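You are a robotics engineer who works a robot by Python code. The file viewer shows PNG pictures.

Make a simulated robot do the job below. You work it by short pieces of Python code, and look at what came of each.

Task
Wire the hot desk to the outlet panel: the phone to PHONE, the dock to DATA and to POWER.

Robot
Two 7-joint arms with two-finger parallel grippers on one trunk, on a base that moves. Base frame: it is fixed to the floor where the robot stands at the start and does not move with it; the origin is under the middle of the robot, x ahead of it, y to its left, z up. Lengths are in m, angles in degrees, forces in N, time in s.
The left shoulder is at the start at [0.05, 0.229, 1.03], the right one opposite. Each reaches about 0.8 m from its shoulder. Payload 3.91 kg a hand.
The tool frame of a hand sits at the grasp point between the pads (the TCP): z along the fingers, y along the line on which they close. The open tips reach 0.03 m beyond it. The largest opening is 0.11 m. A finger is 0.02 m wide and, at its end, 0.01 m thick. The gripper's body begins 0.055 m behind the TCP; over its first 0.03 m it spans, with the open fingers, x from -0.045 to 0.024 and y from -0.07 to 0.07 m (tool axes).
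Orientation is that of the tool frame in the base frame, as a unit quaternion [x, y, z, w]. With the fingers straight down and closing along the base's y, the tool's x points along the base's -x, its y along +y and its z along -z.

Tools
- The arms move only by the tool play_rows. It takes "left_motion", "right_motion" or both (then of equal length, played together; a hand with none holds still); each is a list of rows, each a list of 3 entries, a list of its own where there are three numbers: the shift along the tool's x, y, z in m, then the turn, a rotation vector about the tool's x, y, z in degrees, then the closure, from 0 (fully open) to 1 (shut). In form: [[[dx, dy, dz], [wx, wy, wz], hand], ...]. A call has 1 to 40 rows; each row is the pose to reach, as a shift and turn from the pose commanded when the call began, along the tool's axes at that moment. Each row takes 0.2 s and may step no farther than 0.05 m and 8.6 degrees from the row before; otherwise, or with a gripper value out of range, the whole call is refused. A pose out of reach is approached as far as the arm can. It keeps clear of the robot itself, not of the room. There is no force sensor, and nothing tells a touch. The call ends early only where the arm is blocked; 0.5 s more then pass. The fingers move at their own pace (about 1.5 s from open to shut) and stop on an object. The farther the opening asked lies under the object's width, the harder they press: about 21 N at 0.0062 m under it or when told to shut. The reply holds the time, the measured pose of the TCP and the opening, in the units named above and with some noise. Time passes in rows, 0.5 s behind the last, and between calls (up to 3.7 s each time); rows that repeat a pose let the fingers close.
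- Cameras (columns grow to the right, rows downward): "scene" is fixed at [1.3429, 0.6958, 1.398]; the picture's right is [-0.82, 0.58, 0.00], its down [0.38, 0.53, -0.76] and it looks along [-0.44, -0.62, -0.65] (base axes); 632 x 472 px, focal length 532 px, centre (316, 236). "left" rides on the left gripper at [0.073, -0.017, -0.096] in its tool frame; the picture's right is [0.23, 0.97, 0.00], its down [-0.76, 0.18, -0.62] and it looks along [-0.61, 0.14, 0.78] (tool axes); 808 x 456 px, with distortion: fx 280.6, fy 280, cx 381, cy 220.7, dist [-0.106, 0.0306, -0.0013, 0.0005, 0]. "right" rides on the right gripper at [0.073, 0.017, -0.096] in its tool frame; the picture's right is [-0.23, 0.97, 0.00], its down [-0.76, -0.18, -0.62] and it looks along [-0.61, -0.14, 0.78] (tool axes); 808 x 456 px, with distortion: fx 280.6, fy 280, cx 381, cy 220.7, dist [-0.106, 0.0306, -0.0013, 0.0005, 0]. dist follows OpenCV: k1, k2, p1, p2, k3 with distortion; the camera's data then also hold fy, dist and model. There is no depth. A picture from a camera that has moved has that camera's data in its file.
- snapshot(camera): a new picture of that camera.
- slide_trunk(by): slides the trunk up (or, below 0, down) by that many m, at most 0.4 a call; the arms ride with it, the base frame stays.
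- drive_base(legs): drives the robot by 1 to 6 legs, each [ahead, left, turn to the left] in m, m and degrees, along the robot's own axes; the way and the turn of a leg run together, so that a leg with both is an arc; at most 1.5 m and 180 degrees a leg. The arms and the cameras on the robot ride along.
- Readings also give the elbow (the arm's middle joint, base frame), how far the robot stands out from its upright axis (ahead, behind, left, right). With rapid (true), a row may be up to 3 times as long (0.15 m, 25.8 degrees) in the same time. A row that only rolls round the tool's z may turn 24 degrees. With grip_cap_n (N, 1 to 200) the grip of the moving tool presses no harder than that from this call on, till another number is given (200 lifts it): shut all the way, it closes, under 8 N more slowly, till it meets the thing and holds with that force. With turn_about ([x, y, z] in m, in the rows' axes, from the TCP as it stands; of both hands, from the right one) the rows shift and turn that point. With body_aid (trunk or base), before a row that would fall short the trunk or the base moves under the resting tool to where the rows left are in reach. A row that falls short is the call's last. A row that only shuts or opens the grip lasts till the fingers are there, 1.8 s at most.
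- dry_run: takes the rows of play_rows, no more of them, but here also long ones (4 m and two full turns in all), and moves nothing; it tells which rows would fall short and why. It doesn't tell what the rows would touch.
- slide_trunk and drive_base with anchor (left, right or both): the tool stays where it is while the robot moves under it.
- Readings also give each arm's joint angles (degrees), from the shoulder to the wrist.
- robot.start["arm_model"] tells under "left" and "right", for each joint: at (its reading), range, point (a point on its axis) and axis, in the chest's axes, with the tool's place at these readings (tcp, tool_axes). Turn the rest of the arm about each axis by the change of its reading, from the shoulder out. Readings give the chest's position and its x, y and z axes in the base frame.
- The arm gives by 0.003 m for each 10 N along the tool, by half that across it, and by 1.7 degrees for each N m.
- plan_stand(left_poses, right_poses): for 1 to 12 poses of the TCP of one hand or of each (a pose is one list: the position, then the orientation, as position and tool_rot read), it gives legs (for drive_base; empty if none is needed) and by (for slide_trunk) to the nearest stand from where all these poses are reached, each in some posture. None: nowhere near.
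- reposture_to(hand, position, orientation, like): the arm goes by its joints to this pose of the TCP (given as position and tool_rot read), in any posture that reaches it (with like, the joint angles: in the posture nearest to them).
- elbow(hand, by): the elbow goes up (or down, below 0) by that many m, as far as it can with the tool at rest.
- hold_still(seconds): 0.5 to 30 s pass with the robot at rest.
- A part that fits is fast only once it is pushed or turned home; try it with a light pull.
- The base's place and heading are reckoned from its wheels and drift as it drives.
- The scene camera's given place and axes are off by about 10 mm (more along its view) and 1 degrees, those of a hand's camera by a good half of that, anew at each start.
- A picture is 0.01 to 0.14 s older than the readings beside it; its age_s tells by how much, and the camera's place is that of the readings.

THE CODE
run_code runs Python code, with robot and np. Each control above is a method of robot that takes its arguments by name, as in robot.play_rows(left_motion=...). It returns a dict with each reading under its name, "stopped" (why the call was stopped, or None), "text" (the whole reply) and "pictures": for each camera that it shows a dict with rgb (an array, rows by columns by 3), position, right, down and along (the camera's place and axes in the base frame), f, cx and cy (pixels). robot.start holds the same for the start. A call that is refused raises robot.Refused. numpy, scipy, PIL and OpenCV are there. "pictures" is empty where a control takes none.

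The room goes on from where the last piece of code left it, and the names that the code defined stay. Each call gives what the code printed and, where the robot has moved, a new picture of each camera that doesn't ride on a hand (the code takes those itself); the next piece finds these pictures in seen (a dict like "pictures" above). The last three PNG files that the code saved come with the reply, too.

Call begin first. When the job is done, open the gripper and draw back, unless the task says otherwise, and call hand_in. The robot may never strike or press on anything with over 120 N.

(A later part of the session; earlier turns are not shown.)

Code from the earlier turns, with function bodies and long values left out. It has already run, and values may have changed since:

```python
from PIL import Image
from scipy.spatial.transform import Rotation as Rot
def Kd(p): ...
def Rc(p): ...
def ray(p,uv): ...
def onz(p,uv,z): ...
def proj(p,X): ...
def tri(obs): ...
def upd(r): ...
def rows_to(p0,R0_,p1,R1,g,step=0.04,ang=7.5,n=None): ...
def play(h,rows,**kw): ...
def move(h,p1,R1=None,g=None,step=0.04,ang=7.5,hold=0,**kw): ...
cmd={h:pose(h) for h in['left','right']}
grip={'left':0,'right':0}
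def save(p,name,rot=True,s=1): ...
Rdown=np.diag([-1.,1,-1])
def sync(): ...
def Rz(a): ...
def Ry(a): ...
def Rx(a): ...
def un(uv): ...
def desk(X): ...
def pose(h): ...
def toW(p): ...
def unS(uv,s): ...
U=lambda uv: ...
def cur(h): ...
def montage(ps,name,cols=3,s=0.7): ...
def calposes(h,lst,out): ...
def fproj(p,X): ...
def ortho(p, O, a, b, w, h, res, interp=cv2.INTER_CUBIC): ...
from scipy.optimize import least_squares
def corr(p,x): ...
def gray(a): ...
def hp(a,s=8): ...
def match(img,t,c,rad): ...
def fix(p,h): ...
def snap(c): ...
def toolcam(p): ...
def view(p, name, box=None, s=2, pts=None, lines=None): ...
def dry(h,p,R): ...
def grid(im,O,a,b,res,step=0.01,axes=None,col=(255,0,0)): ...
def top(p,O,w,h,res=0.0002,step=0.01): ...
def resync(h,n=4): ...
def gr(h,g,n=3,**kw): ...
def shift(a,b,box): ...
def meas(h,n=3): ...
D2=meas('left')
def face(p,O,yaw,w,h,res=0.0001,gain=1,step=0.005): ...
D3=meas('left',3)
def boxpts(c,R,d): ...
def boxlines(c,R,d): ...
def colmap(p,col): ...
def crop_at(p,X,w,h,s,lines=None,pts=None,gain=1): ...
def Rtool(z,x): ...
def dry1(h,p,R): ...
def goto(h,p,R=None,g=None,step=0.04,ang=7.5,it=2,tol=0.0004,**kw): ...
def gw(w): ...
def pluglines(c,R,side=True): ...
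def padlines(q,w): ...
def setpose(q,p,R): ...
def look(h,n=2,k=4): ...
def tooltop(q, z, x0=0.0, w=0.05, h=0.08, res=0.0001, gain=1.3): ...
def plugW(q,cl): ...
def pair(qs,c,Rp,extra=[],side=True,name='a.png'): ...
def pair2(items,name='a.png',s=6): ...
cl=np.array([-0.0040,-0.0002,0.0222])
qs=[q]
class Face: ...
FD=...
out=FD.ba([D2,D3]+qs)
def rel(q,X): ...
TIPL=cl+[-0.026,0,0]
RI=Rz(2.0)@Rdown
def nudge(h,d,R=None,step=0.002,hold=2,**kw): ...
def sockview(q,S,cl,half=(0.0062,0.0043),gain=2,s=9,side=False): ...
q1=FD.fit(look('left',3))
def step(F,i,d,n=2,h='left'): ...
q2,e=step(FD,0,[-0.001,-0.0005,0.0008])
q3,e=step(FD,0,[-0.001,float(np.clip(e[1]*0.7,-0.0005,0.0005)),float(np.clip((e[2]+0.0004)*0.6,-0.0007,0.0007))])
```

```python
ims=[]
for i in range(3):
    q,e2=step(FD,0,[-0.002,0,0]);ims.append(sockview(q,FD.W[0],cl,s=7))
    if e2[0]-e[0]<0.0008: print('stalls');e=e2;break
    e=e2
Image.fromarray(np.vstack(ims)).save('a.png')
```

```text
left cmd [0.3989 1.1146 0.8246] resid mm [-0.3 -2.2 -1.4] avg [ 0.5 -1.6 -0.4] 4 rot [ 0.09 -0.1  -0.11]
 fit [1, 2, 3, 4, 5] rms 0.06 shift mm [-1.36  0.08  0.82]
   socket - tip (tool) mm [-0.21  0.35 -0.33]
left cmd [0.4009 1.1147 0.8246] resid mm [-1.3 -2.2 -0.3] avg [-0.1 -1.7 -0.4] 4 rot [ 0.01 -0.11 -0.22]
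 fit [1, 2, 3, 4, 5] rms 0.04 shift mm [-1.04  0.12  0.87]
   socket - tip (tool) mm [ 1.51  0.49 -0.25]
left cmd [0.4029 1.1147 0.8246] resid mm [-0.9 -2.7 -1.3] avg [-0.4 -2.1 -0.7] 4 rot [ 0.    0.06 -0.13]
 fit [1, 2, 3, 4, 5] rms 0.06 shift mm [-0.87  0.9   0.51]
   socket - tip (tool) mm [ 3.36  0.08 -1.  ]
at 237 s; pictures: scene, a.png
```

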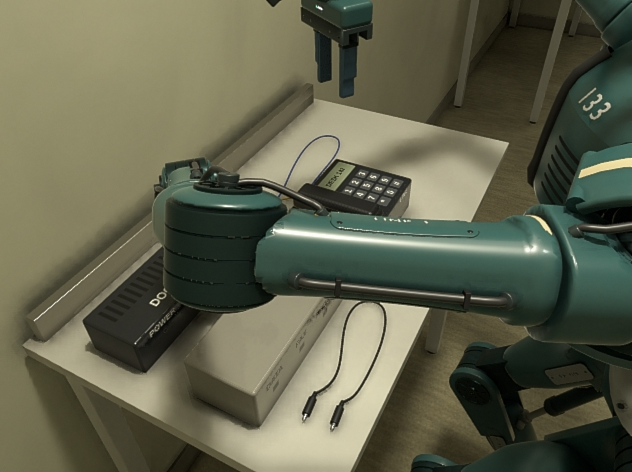

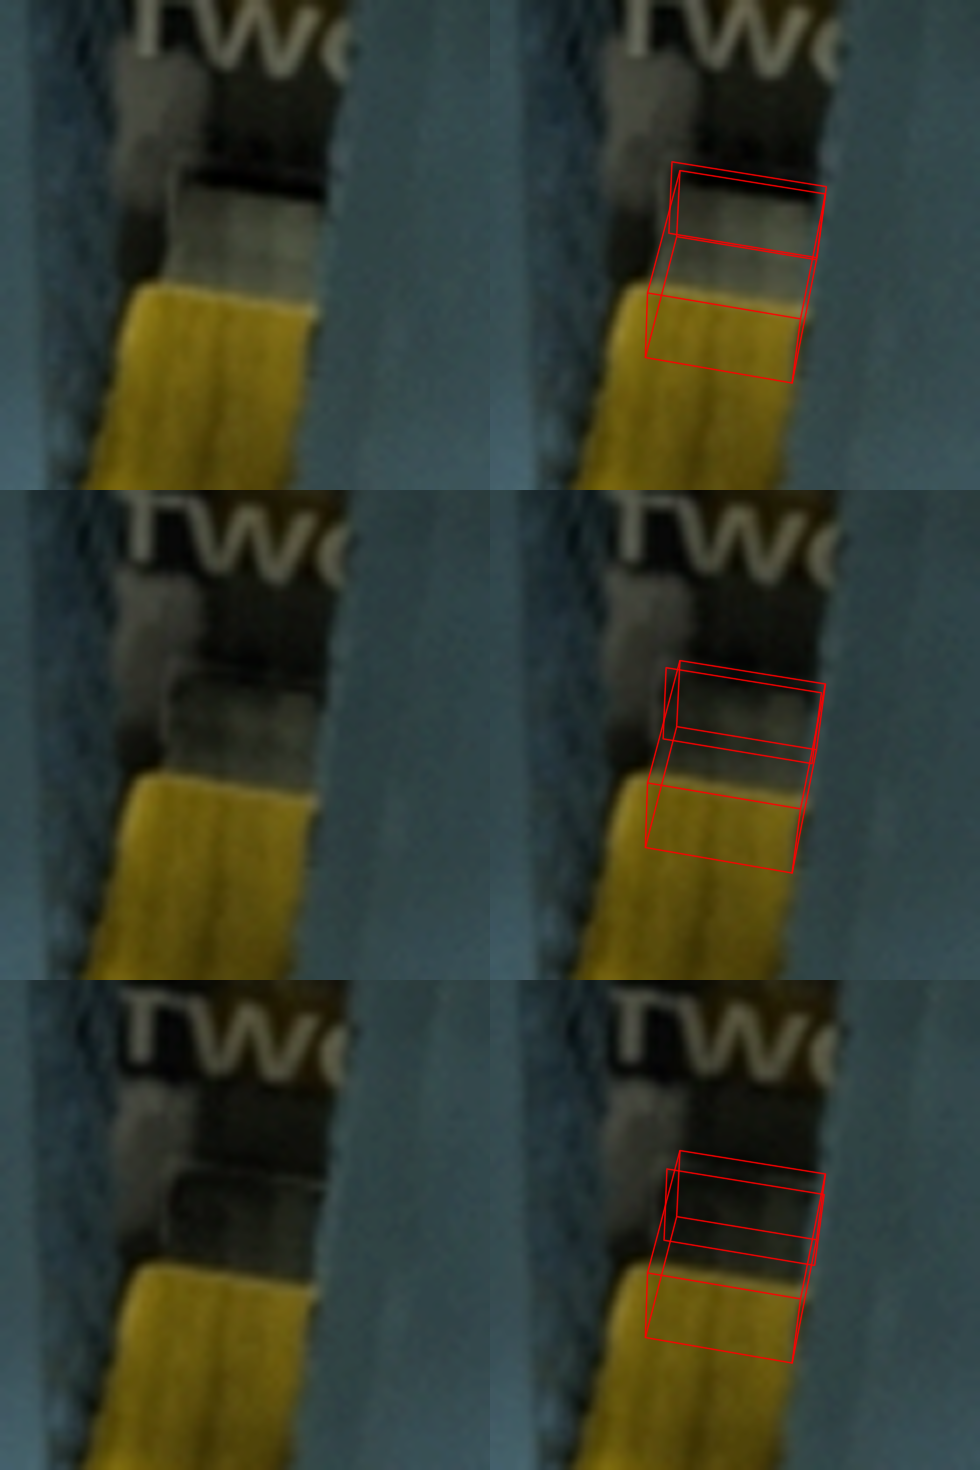

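```python
ims=[]
for i in range(5):
    q,e2=step(FD,0,[-0.002,0.0002 if i==0 else 0,0.0005 if i==0 else 0]);ims.append(sockview(q,FD.W[0],cl,s=5))
    if e2[0]-e[0]<0.0006: print('stalls');e=e2;break
    e=e2
Image.fromarray(np.vstack(ims)).save('a.png')
```

```text
left cmd [0.4049 1.115  0.8241] resid mm [-1.  -2.6 -1. ] avg [-0.9 -2.4 -1. ] 4 rot [-0.06  0.11 -0.3 ]
 fit [1, 2, 3, 4, 5] rms 0.08 shift mm [-1.61  1.54  1.37]
   socket - tip (tool) mm [ 4.12 -0.34 -0.98]
left cmd [0.4069 1.1151 0.8241] resid mm [ 0.6 -1.3 -0.5] avg [-0.6 -2.2 -0.7] 4 rot [ 0.11  0.12 -0.27]
 fit [1, 2, 3, 4, 5] rms 0.12 shift mm [-3.33  1.73  0.88]
   socket - tip (tool) mm [ 4.64 -0.63 -1.23]
stalls
at 239 s; pictures: scene, a.png
```

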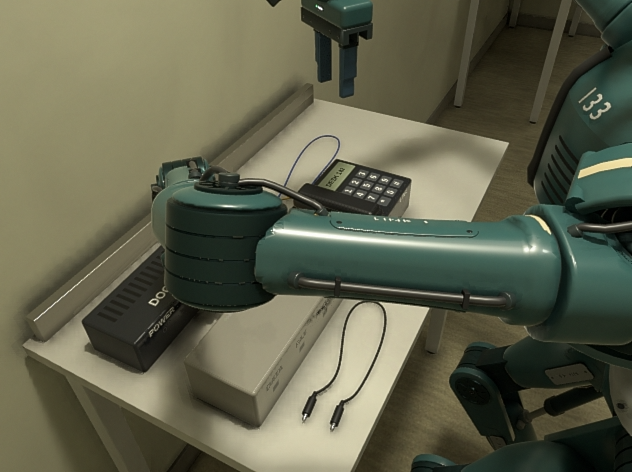

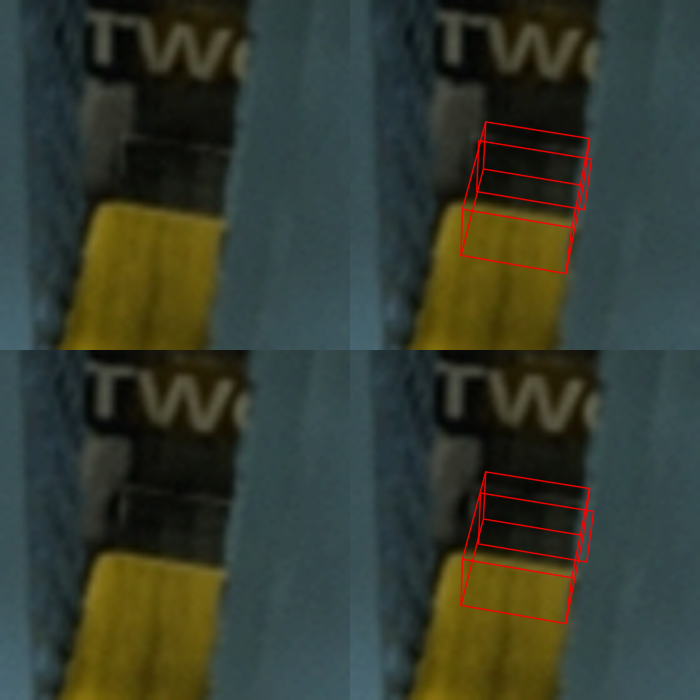

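```python
def fit2(s,q,rad=0.005,piv=0):
    o=s.obs(q,rad,P=s.W)
    def qq(d):
        Q=Rz(-d[6]*2);p=q['tool'][0]+d[:3]*0.003
        return setpose(q,s.W[piv]+Q@(p-s.W[piv]),Q@Rot.from_rotvec(d[3:6]*0.0015).as_matrix()@q['tool'][1])
    def f(d):
        uv=fproj(qq(d),s.W);return np.r_[np.concatenate([(uv[i]-o[i])/0.12 for i in o]),d]
    sol=least_squares(f,np.zeros(7),loss='soft_l1')
    print(' fit2',list(o),'rms %.2f'%(f(sol.x)[:-7].std()*0.12),'object shift mm',np.round(-sol.x[:3]*3,2),'object yaw %.2f'%(sol.x[6]*2))
    return qq(sol.x)
qn=look('left',4)
a=fit2(FD,qn);print(rel(a,FD.W[0])-TIPL)
a3=fit2(FD,setpose(q3,*q3['raw']));print(rel(a3,FD.W[0])-TIPL)
Image.fromarray(np.vstack([view(p,None,(220,130,620,300),4) for p in(q3,qn)])).save('a.png')
Image.fromarray(np.vstack([sockview(p,FD.W[0],cl,gain=3,s=10) for p in(a3,a)])).save('b.png')
```

```text
left cmd [0.4069 1.1151 0.8241] resid mm [ 0.6 -1.3 -0.5] avg [-0.6 -2.2 -0.7] 4 rot [ 0.11  0.12 -0.27]
 fit2 [1, 2, 3, 4, 5] rms 0.10 object shift mm [ 3.6  -1.31 -1.07] object yaw 1.02
[ 0.0044 -0.0006 -0.001 ]
 fit2 [1, 2, 3, 4, 5] rms 0.04 object shift mm [-0.06 -0.33  0.06] object yaw -0.15
[-0.0012 -0.0002 -0.0004]
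at 239 s; pictures: a.png, b.png
```

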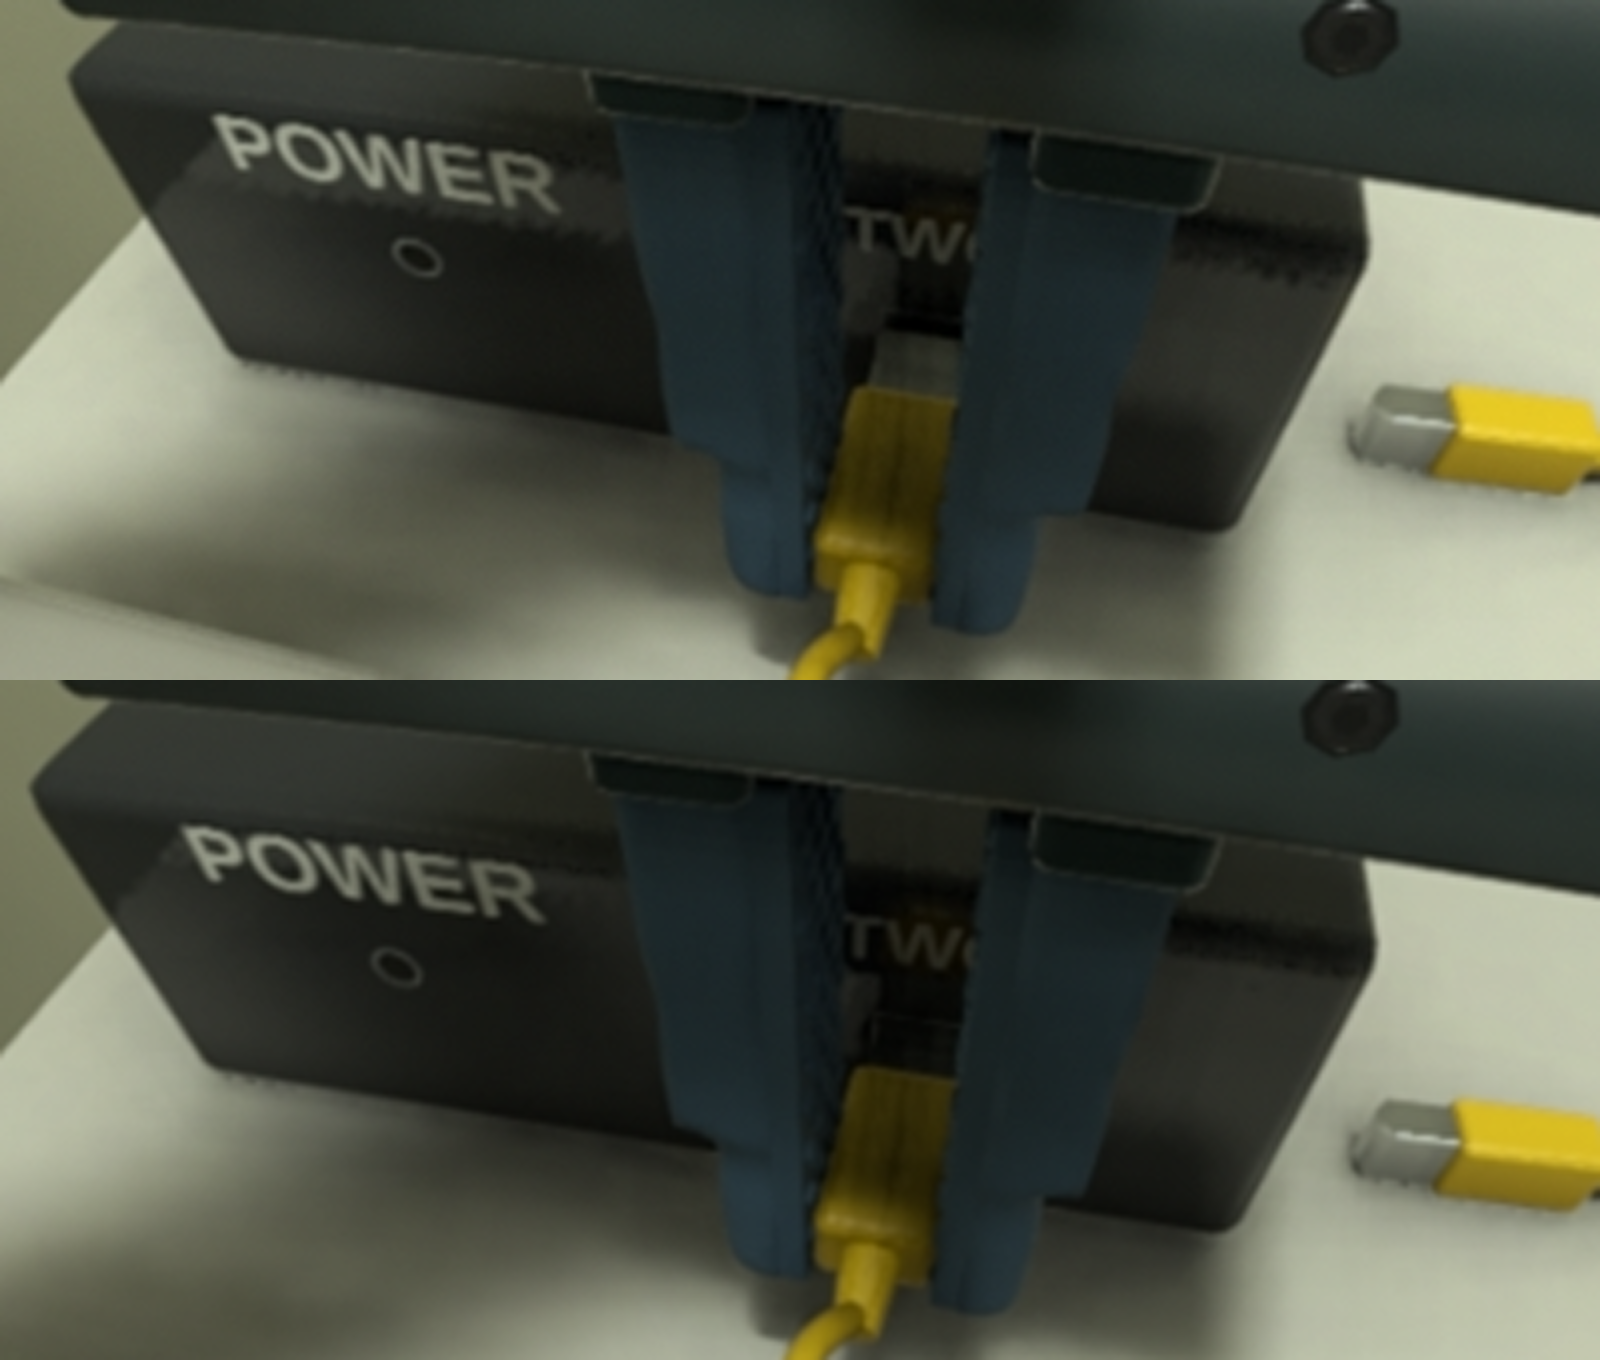

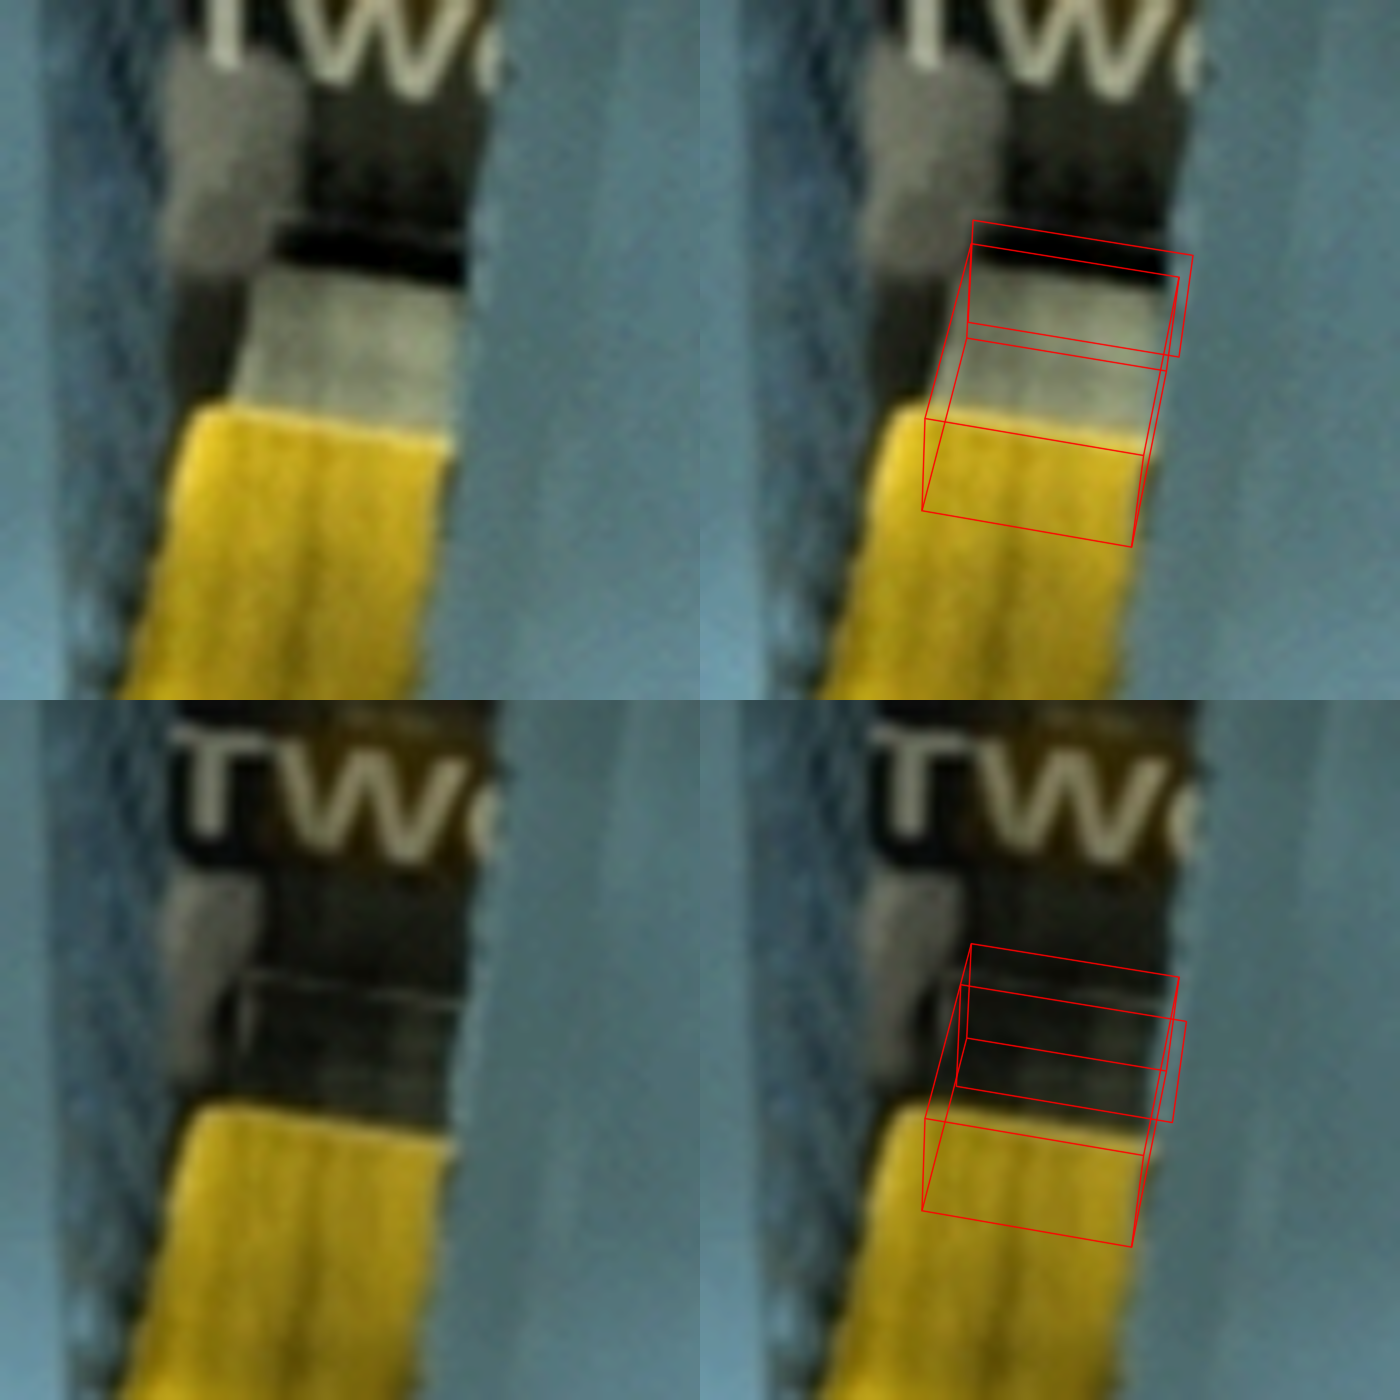

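```python
def step(F,i,d,n=2,h='left',R=None):
    nudge(h,d,R);q=look(h,n);q=fit2(F,q,piv=i,rad=0.008);e=rel(q,F.W[i])-TIPL;print('   socket - tip (tool) mm',np.round(e*1000,2));return q,e
q,e=step(FD,0,[0.0015,0,0])
def wiggle(h,adv,ay,az,n=16,per=8):
    p,R=cmd[h]
    rows=[[[-adv*(i+1)/n,ay*np.sin(2*np.pi*(i+1)/per),az*np.sin(2*np.pi*(i+1)/per*1.5)],[0,0,0],grip[h]] for i in range(n)]
    rows=[[list(map(float,r[0])),r[1],r[2]] for r in rows];rows[-1][0]=[-adv,0,0]
    play(h,rows+[rows[-1]]*2);cmd[h]=(p+R@np.array([-adv,0,0]),R)
wiggle('left',0.003,0.0008,0.0012)
q,e=step(FD,0,[0,0,0])
```

```text
left cmd [0.4054 1.115  0.8241] resid mm [ 1.4 -1.3 -0.8] avg [ 0.  -2.  -0.9] 4 rot [ 0.01  0.01 -0.06]
 fit2 [1, 2, 3, 4, 5] rms 0.07 object shift mm [ 3.73 -0.86 -1.45] object yaw 1.32
   socket - tip (tool) mm [ 3.44 -0.38 -0.75]
left cmd [0.4084 1.1151 0.8241] resid mm [ 0.7 -1.9  0. ] avg [ 0.4 -1.8 -0.6] 4 rot [ 0.07 -0.01 -0.13]
 fit2 [1, 2, 3, 4, 5] rms 0.09 object shift mm [ 6.47 -0.69 -1.04] object yaw 1.58
   socket - tip (tool) mm [ 4.1  -0.48 -0.82]
at 244 s; pictures: scene
```

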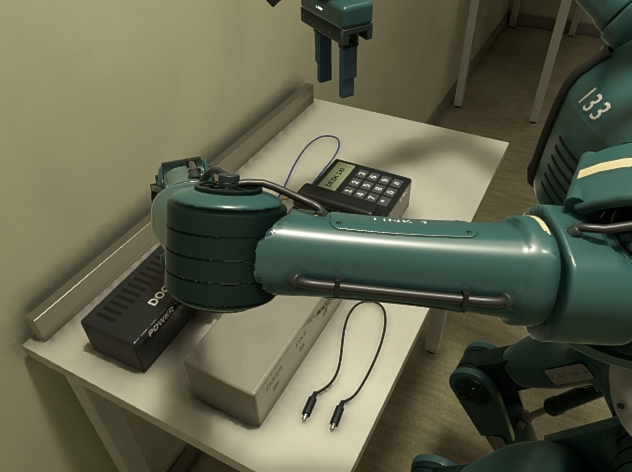

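```python
nudge('left',[0.012,0,0],step=0.002)
q=fit2(FD,look('left',2),rad=0.012);print(rel(q,FD.W[0])-TIPL)
nudge('left',[0.004,0,-0.07],step=0.012)
RP=Ry(-15)@Rz(92)@Rdown
move('left',[0.39,1.157,0.90],RP,step=0.02,ang=6,hold=2)
q=look('left',2);view(q,'b.png')
O=[0.50,1.16,0.828]
Image.fromarray(top(q,O,0.28,0.30,0.0004,0.02)).save('a.png')
```

```text
left cmd [0.3964 1.1147 0.8241] resid mm [ 1.5 -2.6 -0.3] avg [ 1.1 -1.8 -0.4] 4 rot [ 0.03 -0.07 -0.1 ]
 fit2 [1, 2, 3, 4, 5] rms 0.08 object shift mm [ 5.16  0.5  -1.8 ] object yaw 1.61
[-0.006   0.0008  0.0001]
left cmd [0.39  1.157 0.9  ] resid mm [-0.4 -1.1  0.5] avg [-0.4 -1.1  0.5] 1 rot [ 0.22 -0.07  0.18]
at 251 s; pictures: scene, b.png, a.png
```

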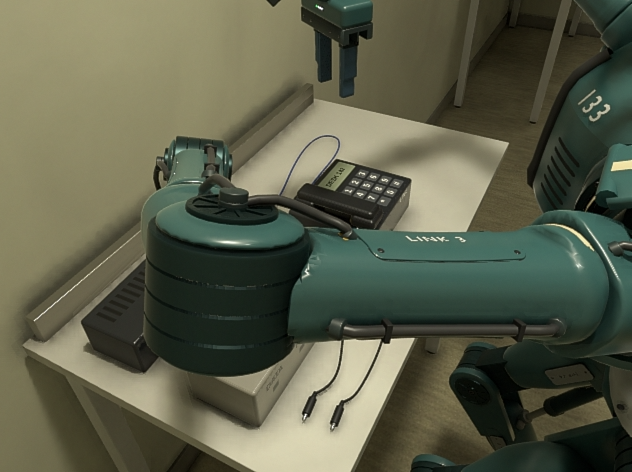

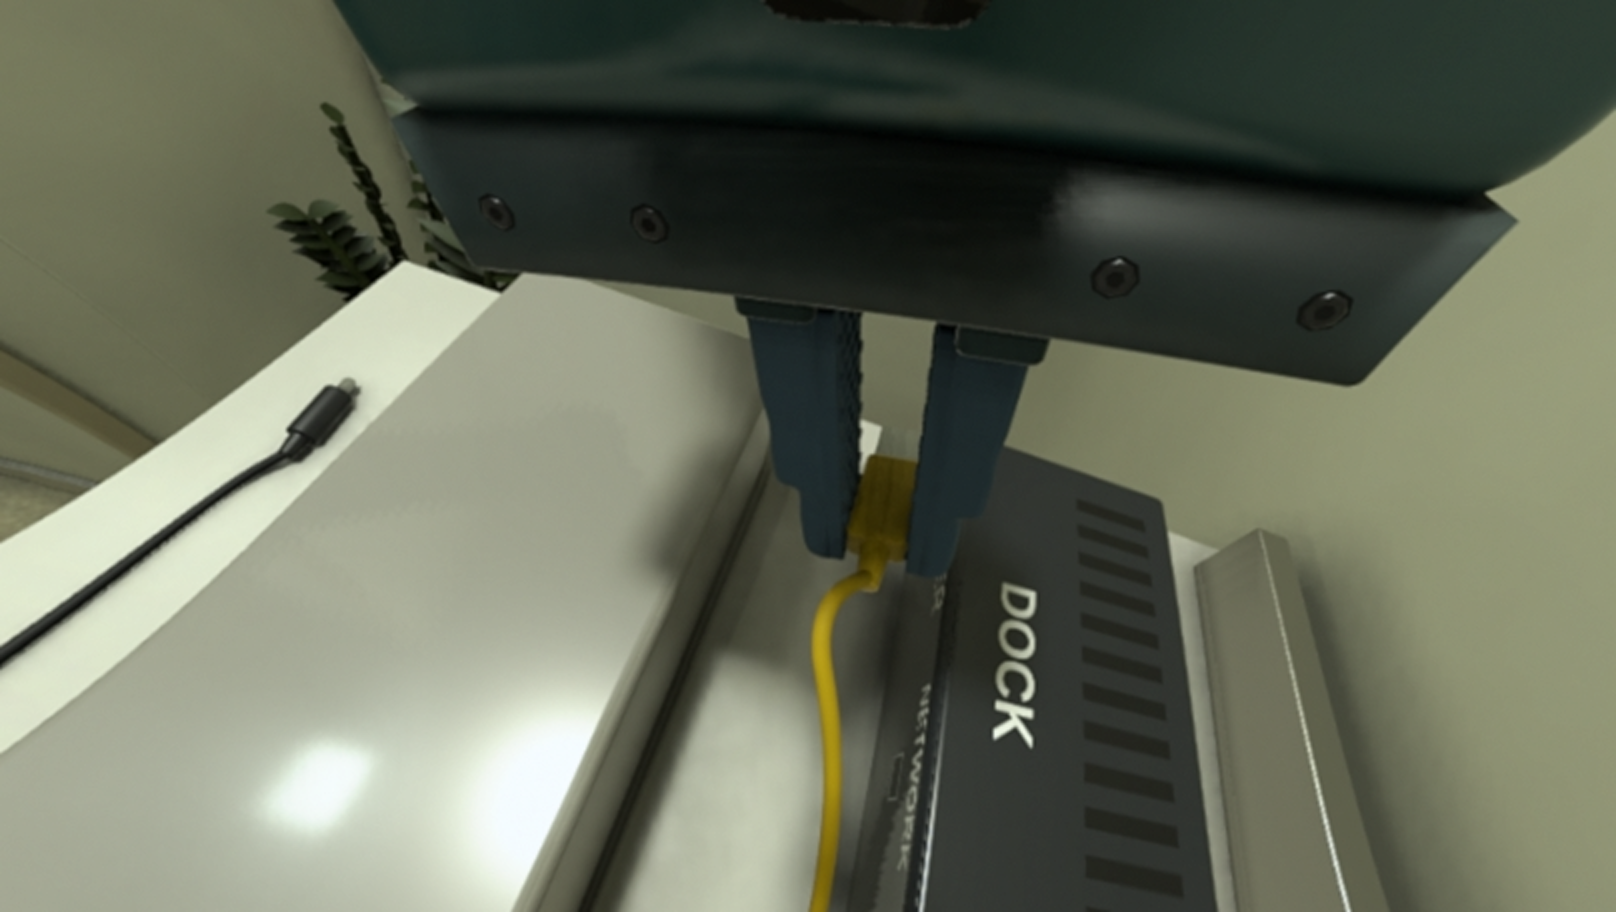

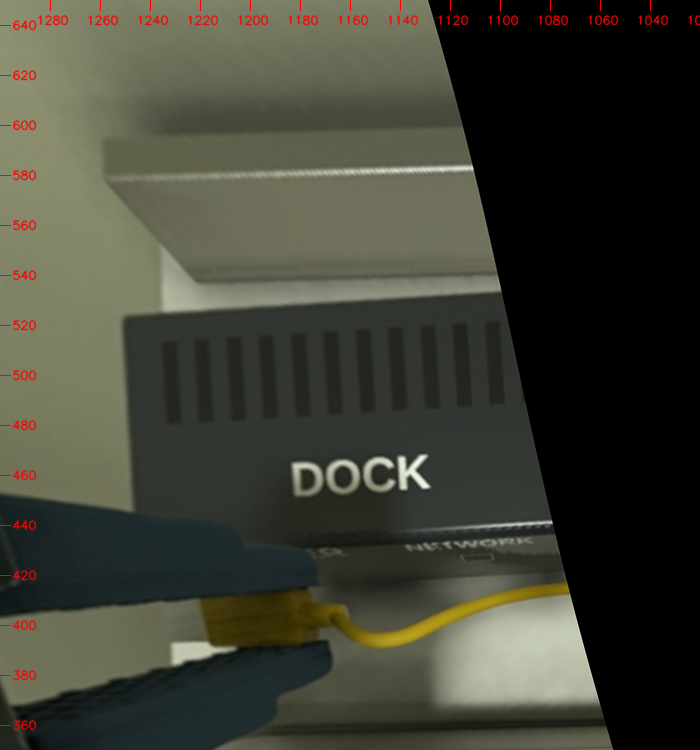

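```python
move('left',[0.395,1.157,0.833],RP,step=0.012,hold=1)
move('left',[0.440,1.158,0.833],RP,step=0.003,hold=2)
q=look('left',1);i1=top(q,O,0.28,0.22,0.0004,0.02)
move('left',[0.474,1.159,0.833],RP,step=0.003,hold=2)
q=look('left',1);i2=top(q,[0.55,1.16,0.828],0.28,0.22,0.0004,0.02)
Image.fromarray(np.vstack([i1,i2])).save('a.png');view(q,'b.png')
```

```text
left cmd [0.44  1.158 0.833] resid mm [ 1.2 -1.3  1.4] avg [ 1.2 -1.3  1.4] 1 rot [ 0.29 -0.    0.1 ]
left cmd [0.474 1.159 0.833] resid mm [-0.  -3.1  1.7] avg [ 0.6 -2.2  1.5] 2 rot [ 0.2  -0.04 -0.12]
at 260 s; pictures: scene, a.png, b.png
```

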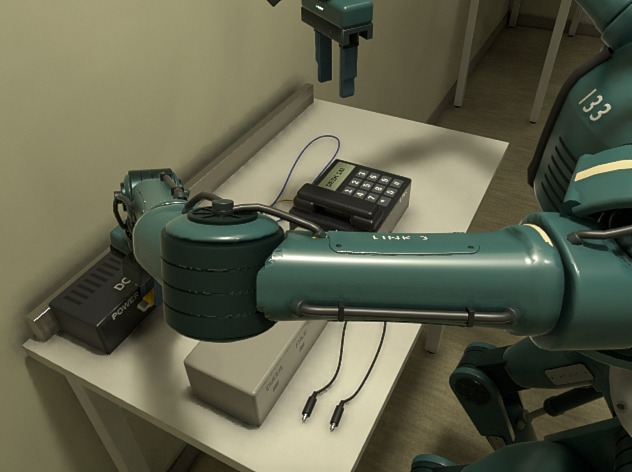

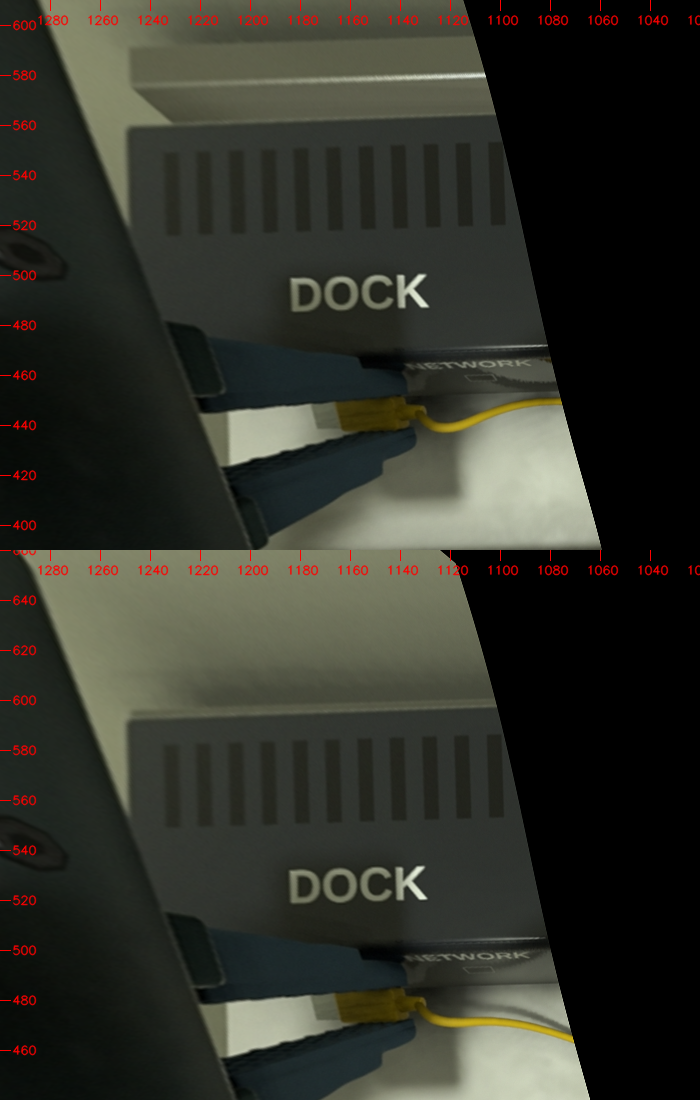

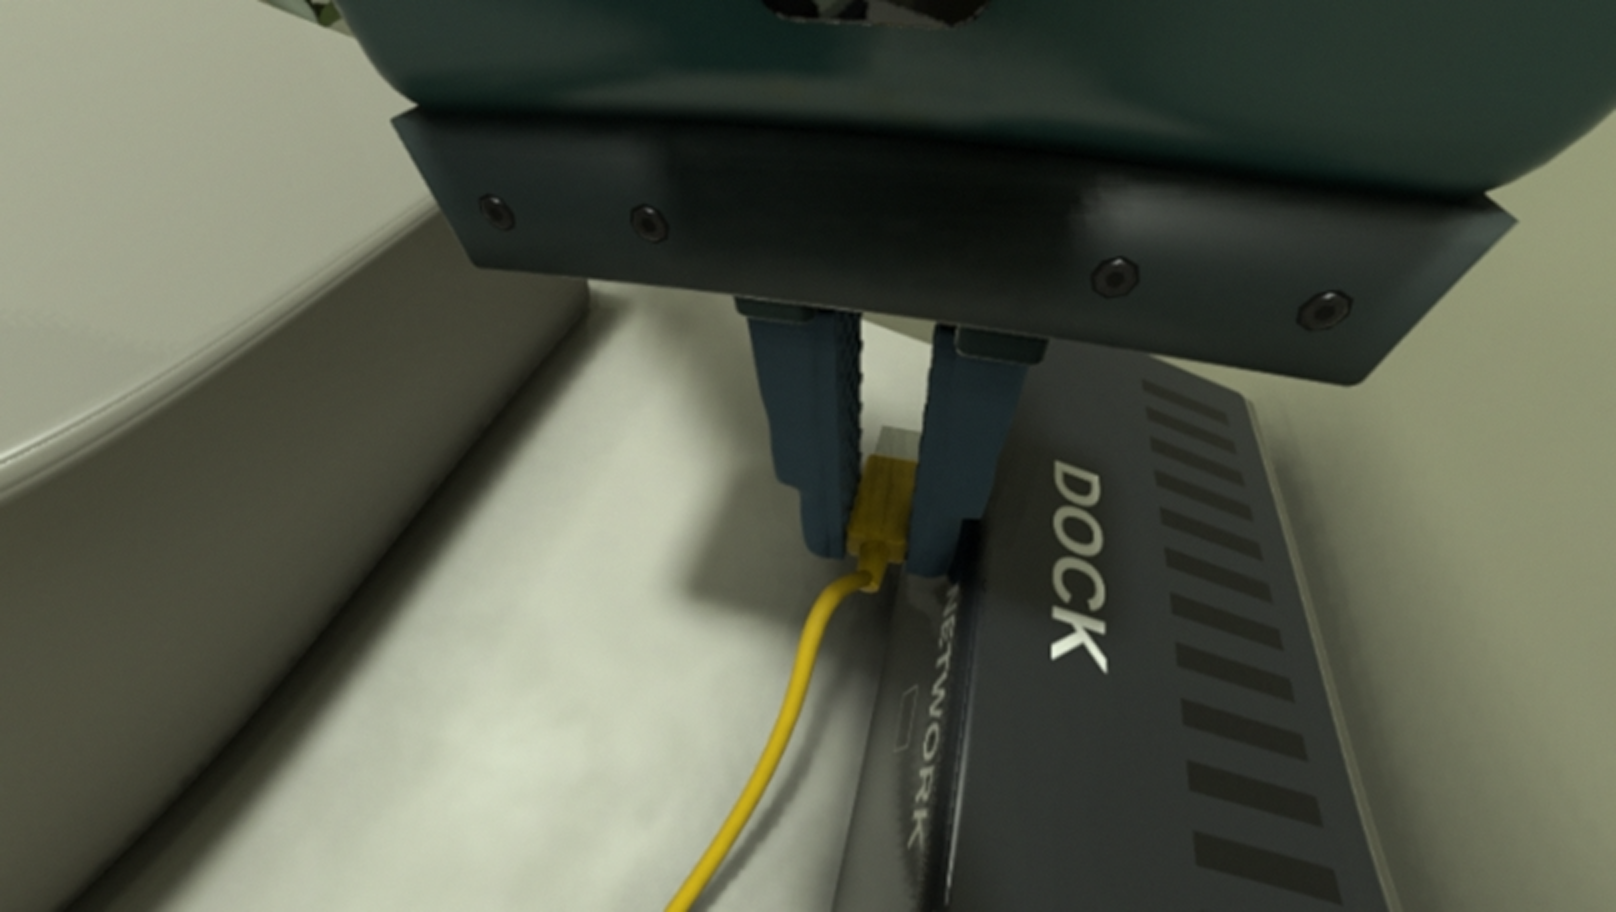

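```python
Sp=snap('scene')
for i in range(6):
    move('left',cmd['left'][0]+[0.0025,0,0],RP,step=0.0015,hold=2)
    Sn=snap('scene');sh=shift(Sp,Sn,(62,300,112,360))[0];Sp=Sn
    print(cmd['left'][0],pose('left')[0],sh,np.linalg.norm(sh))
    if np.linalg.norm(sh)<0.5: break
q=look('left',1);Image.fromarray(top(q,[0.55,1.16,0.828],0.28,0.22,0.0004,0.02)).save('a.png')
```

```text
[0.4765 1.159  0.833 ] [0.4781 1.1575 0.8358] [-1.5109 -0.3426] 1.5492811
[0.479 1.159 0.833] [0.4792 1.1576 0.8338] [-1.044  -0.2693] 1.0782036
[0.4815 1.159  0.833 ] [0.4797 1.1578 0.834 ] [-0.3469  0.0682] 0.3535025
left cmd [0.4815 1.159  0.833 ] resid mm [-2.2 -2.1  1.4] avg [-0.4 -2.2  1.5] 3 rot [0.31 0.45 0.06]
at 262 s; pictures: scene, a.png
```

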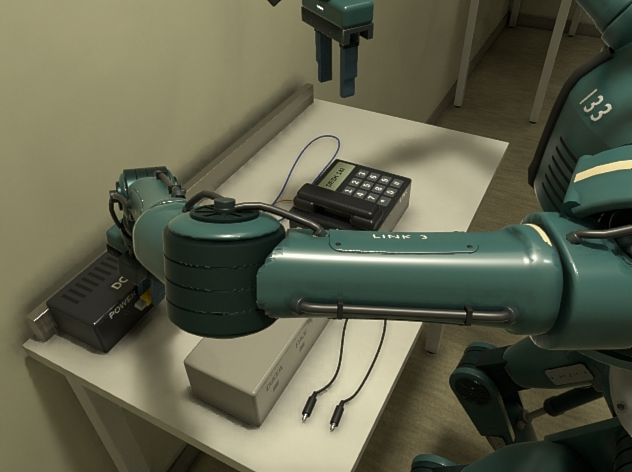

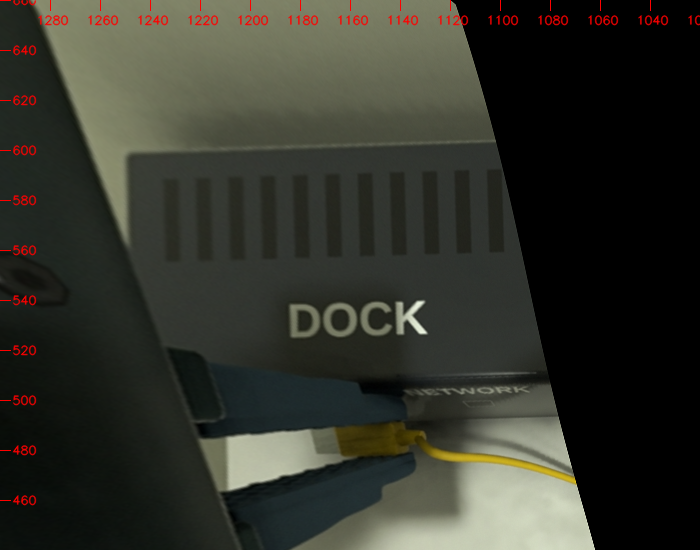

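```python
move('left',cmd['left'][0]+[-0.03,0,0.0],RP,step=0.01)
move('left',[0.45,1.13,0.87],RP,step=0.02)
move('left',[0.455,1.115,0.86],RI,step=0.02,ang=6,hold=1)
move('left',[0.460,1.115,0.824],RI,step=0.012,hold=2)
W0=FD.W.copy()
FD.W=W0+[0.075,0,0]
q=look('left',3);a=fit2(FD,q,rad=0.008);print(rel(a,FD.W[0])-TIPL)
Image.fromarray(sockview(a,FD.W[0],cl)).save('a.png');view(q,'b.png')
```

```text
left cmd [0.46  1.115 0.824] resid mm [-1.7  1.   0.3] avg [-1.7  1.   0.3] 1 rot [ 0.18 -0.22  0.22]
 fit2 [1, 2, 3, 4, 5] rms 0.08 object shift mm [-0.91  1.53 -0.86] object yaw -0.31
[-0.014  -0.0018 -0.0001]
at 271 s; pictures: scene, a.png, b.png
```

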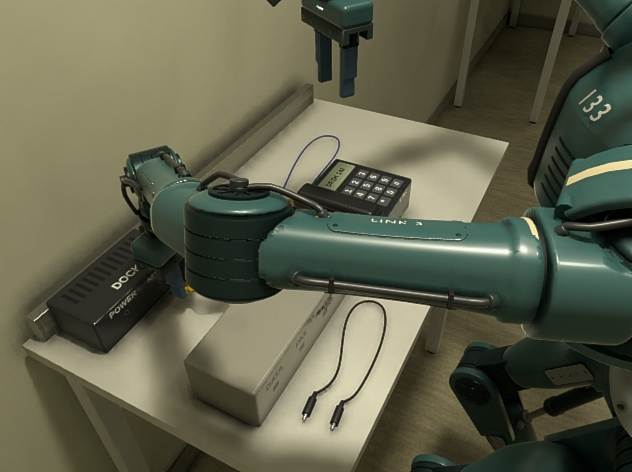

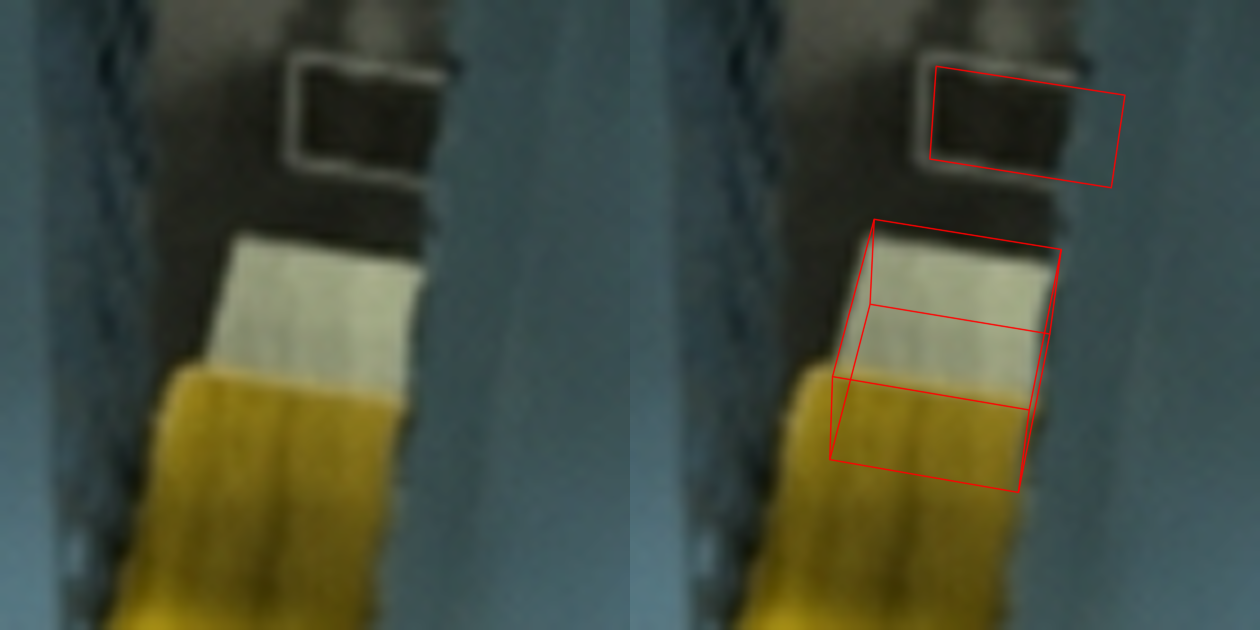

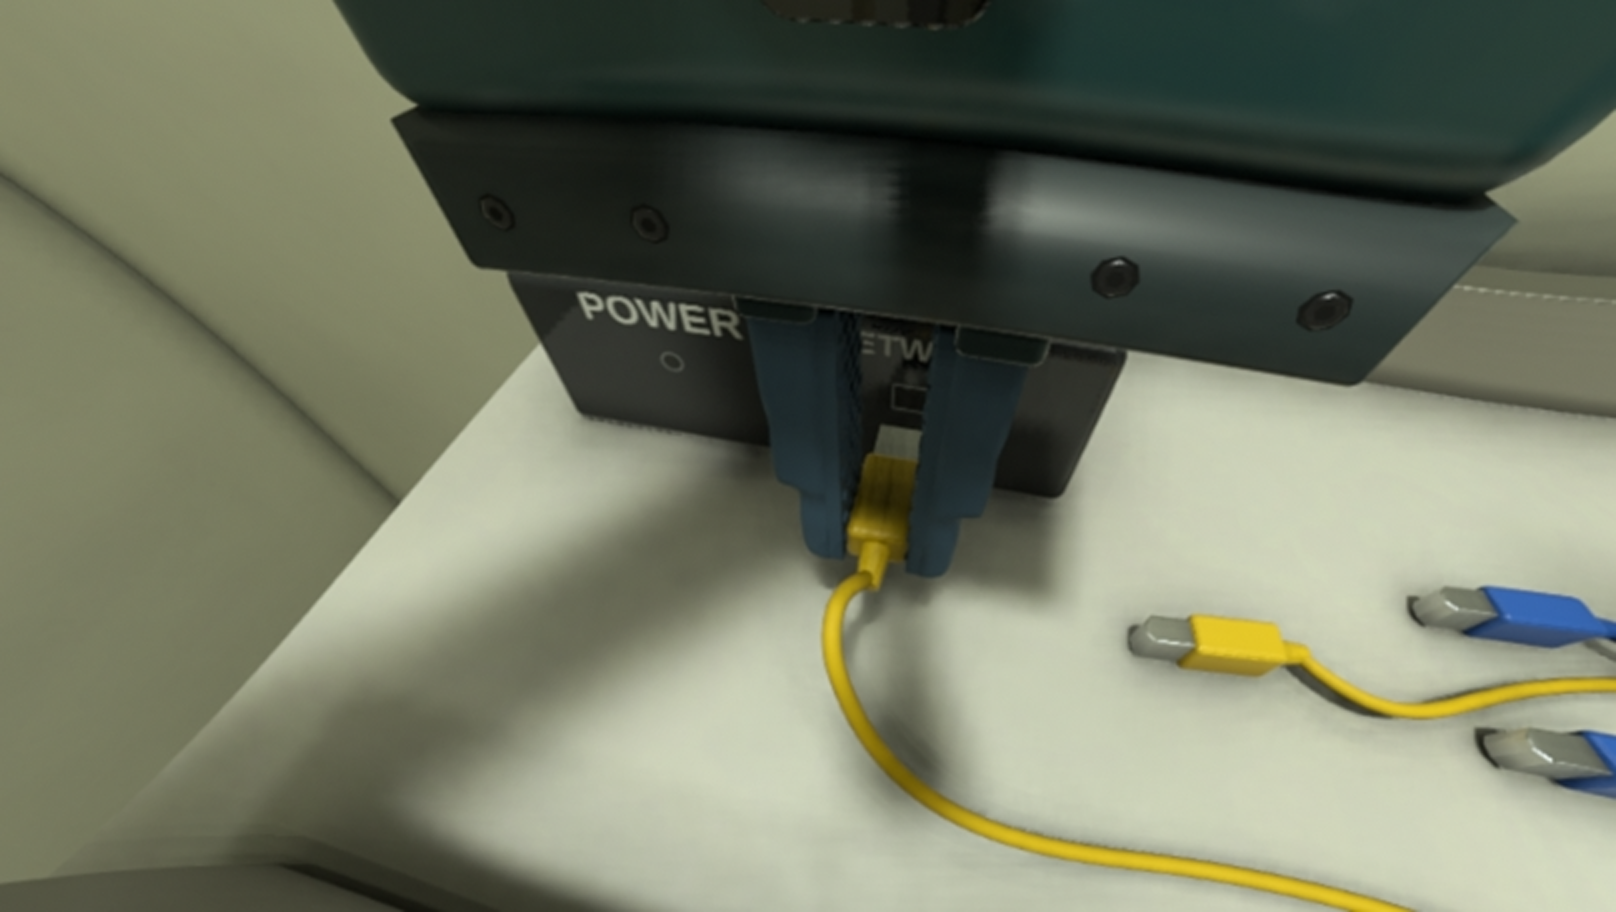

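```python
def servo(F,i,e,xs,ty,tz,gain=0.8,n=2):
    q=None
    for x in xs:
        d=[e[0]-x,gain*(e[1]-ty),gain*(e[2]-tz)]
        d[0]=min(d[0],0.0)
        q,e=step(F,i,d,n)
    return q,e
RI=Rz(1.7)@Rdown;nudge('left',[0,0,0],RI)
e=rel(a,FD.W[0])-TIPL
q,e=servo(FD,0,e,[-0.007,-0.004,-0.002,-0.0005],-0.0002,-0.0007)
Image.fromarray(sockview(q,FD.W[0],cl)).save('a.png')
```

```text
left cmd [0.467  1.1139 0.8235] resid mm [ 0.9 -1.8 -0.2] avg [-0.4 -0.4  0. ] 2 rot [ 0.13 -0.24  0.08]
 fit2 [1, 2, 3, 4, 5] rms 0.04 object shift mm [-1.53  2.92 -0.47] object yaw -0.22
   socket - tip (tool) mm [-5.18  2.67 -1.24]
left cmd [0.4681 1.1163 0.824 ] resid mm [-0.9 -1.6 -0.9] avg [-0.6 -0.8 -0.3] 3 rot [ 0.11 -0.21  0.14]
 fit2 [1, 2, 3, 4, 5] rms 0.03 object shift mm [-1.06  2.69 -0.47] object yaw -0.14
   socket - tip (tool) mm [-4.64  0.49 -1.14]
left cmd [0.4707 1.1169 0.8243] resid mm [ 0.1 -1.6  0. ] avg [-0.4 -1.  -0.2] 4 rot [ 0.18 -0.08  0.24]
 fit2 [1, 2, 3, 4, 5] rms 0.05 object shift mm [-1.25  2.53 -1.49] object yaw -0.12
   socket - tip (tool) mm [-1.69 -0.09  0.23]
left cmd [0.4719 1.117  0.8236] resid mm [-0.8 -1.2 -0.5] avg [-0.2 -1.5 -0.4] 4 rot [ 0.17 -0.18  0.14]
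 fit2 [1, 2, 3, 4, 5] rms 0.07 object shift mm [-0.73  1.5  -0.7 ] object yaw -0.23
   socket - tip (tool) mm [-0.76 -0.59 -1.44]
at 275 s; pictures: scene, a.png
```

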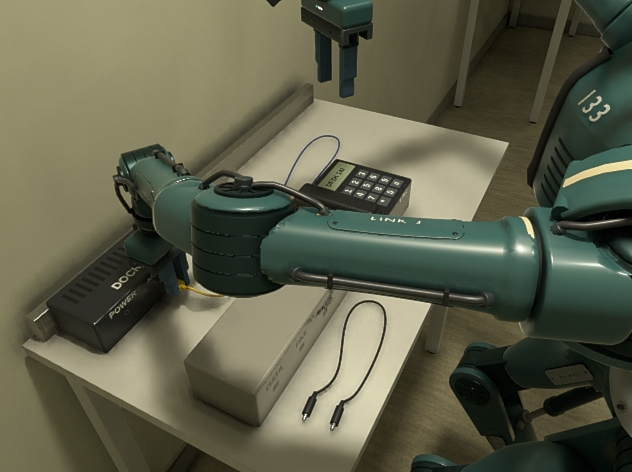

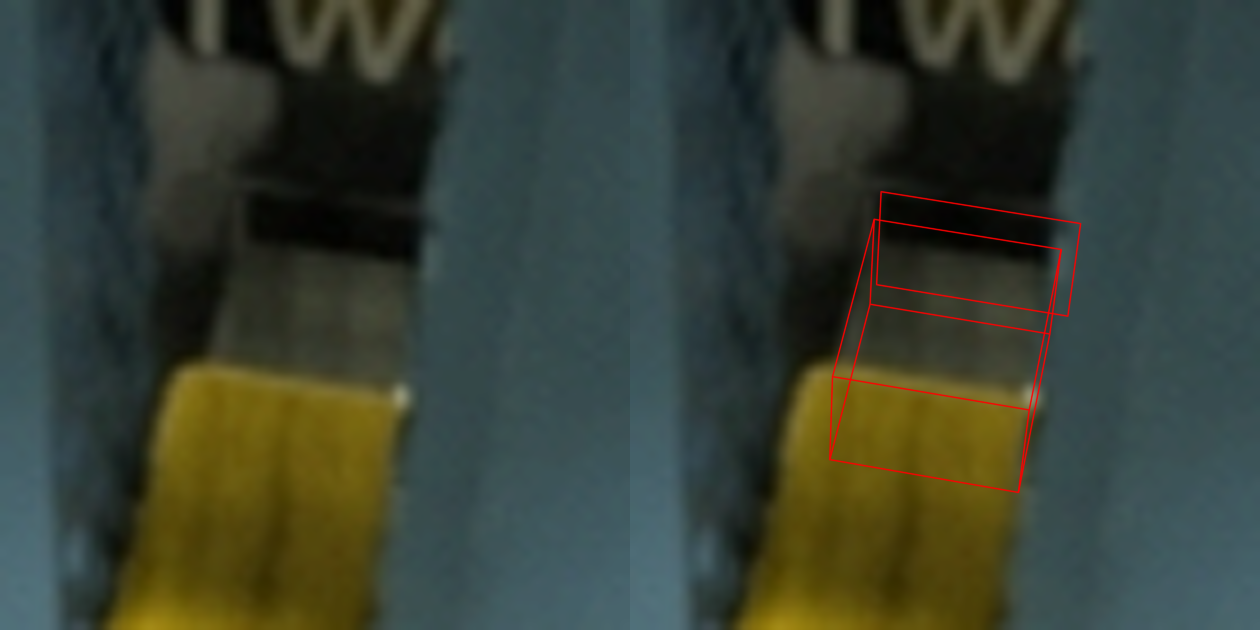

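```python
q,e=step(FD,0,[-0.002,-0.0003,-0.0003])
x0=cmd['left'][0][0]-e[0]
for i in range(5):
    q,e=step(FD,0,[-0.002,0,0]);lag=cmd['left'][0][0]-x0-e[0];print('      lag mm %.1f'%(lag*1000))
    if lag>0.004: break
Image.fromarray(sockview(q,FD.W[0],cl,gain=3)).save('a.png')
```

```text
left cmd [0.4739 1.1168 0.8239] resid mm [ 0.7 -3.  -0.5] avg [-0.2 -1.9 -0.5] 4 rot [ 0.1  -0.18  0.03]
 fit2 [1, 2, 3, 4, 5] rms 0.04 object shift mm [-0.76  2.06 -0.92] object yaw -0.23
   socket - tip (tool) mm [ 1.19  0.66 -0.99]
left cmd [0.4759 1.1168 0.8239] resid mm [-0.2 -0.9 -0.7] avg [-0.1 -1.7 -0.4] 4 rot [ 0.14 -0.2   0.16]
 fit2 [1, 2, 3, 4, 5] rms 0.06 object shift mm [-0.43  1.18 -0.8 ] object yaw -0.22
   socket - tip (tool) mm [ 3.08 -0.47 -1.04]
      lag mm 0.1
left cmd [0.4779 1.1169 0.8239] resid mm [-1.1 -2.  -0.1] avg [-0.4 -1.8 -0.4] 4 rot [ 0.23 -0.03  0.18]
 fit2 [1, 2, 3, 4, 5] rms 0.06 object shift mm [ 0.27  1.16 -0.88] object yaw -0.22
   socket - tip (tool) mm [ 4.04 -0.45 -1.09]
      lag mm 1.2
left cmd [0.4799 1.117  0.8239] resid mm [-1.3 -1.  -0.1] avg [-0.5 -1.7 -0.3] 4 rot [ 0.17  0.02 -0.02]
 fit2 [1, 2, 3, 4, 5] rms 0.07 object shift mm [ 0.66  1.21 -0.86] object yaw -0.29
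   socket - tip (tool) mm [ 5.51 -0.37 -1.02]
      lag mm 1.7
left cmd [0.4819 1.117  0.8239] resid mm [-1.  -2.  -0.9] avg [-0.9 -1.5 -0.5] 4 rot [ 0.23  0.01 -0.04]
 fit2 [1, 2, 3, 4, 5] rms 0.07 object shift mm [-0.09  1.33 -0.82] object yaw -0.44
   socket - tip (tool) mm [ 7.85 -0.52 -1.17]
      lag mm 1.3
left cmd [0.4839 1.1171 0.8239] resid mm [-2.1 -0.6 -0.5] avg [-1.4 -1.4 -0.4] 4 rot [0.22 0.26 0.02]
 fit2 [1, 2, 3, 4, 5] rms 0.06 object shift mm [ 0.2   1.44 -0.88] object yaw -0.37
   socket - tip (tool) mm [ 9.   -0.54 -1.18]
      lag mm 2.2
at 280 s; pictures: scene, a.png
```

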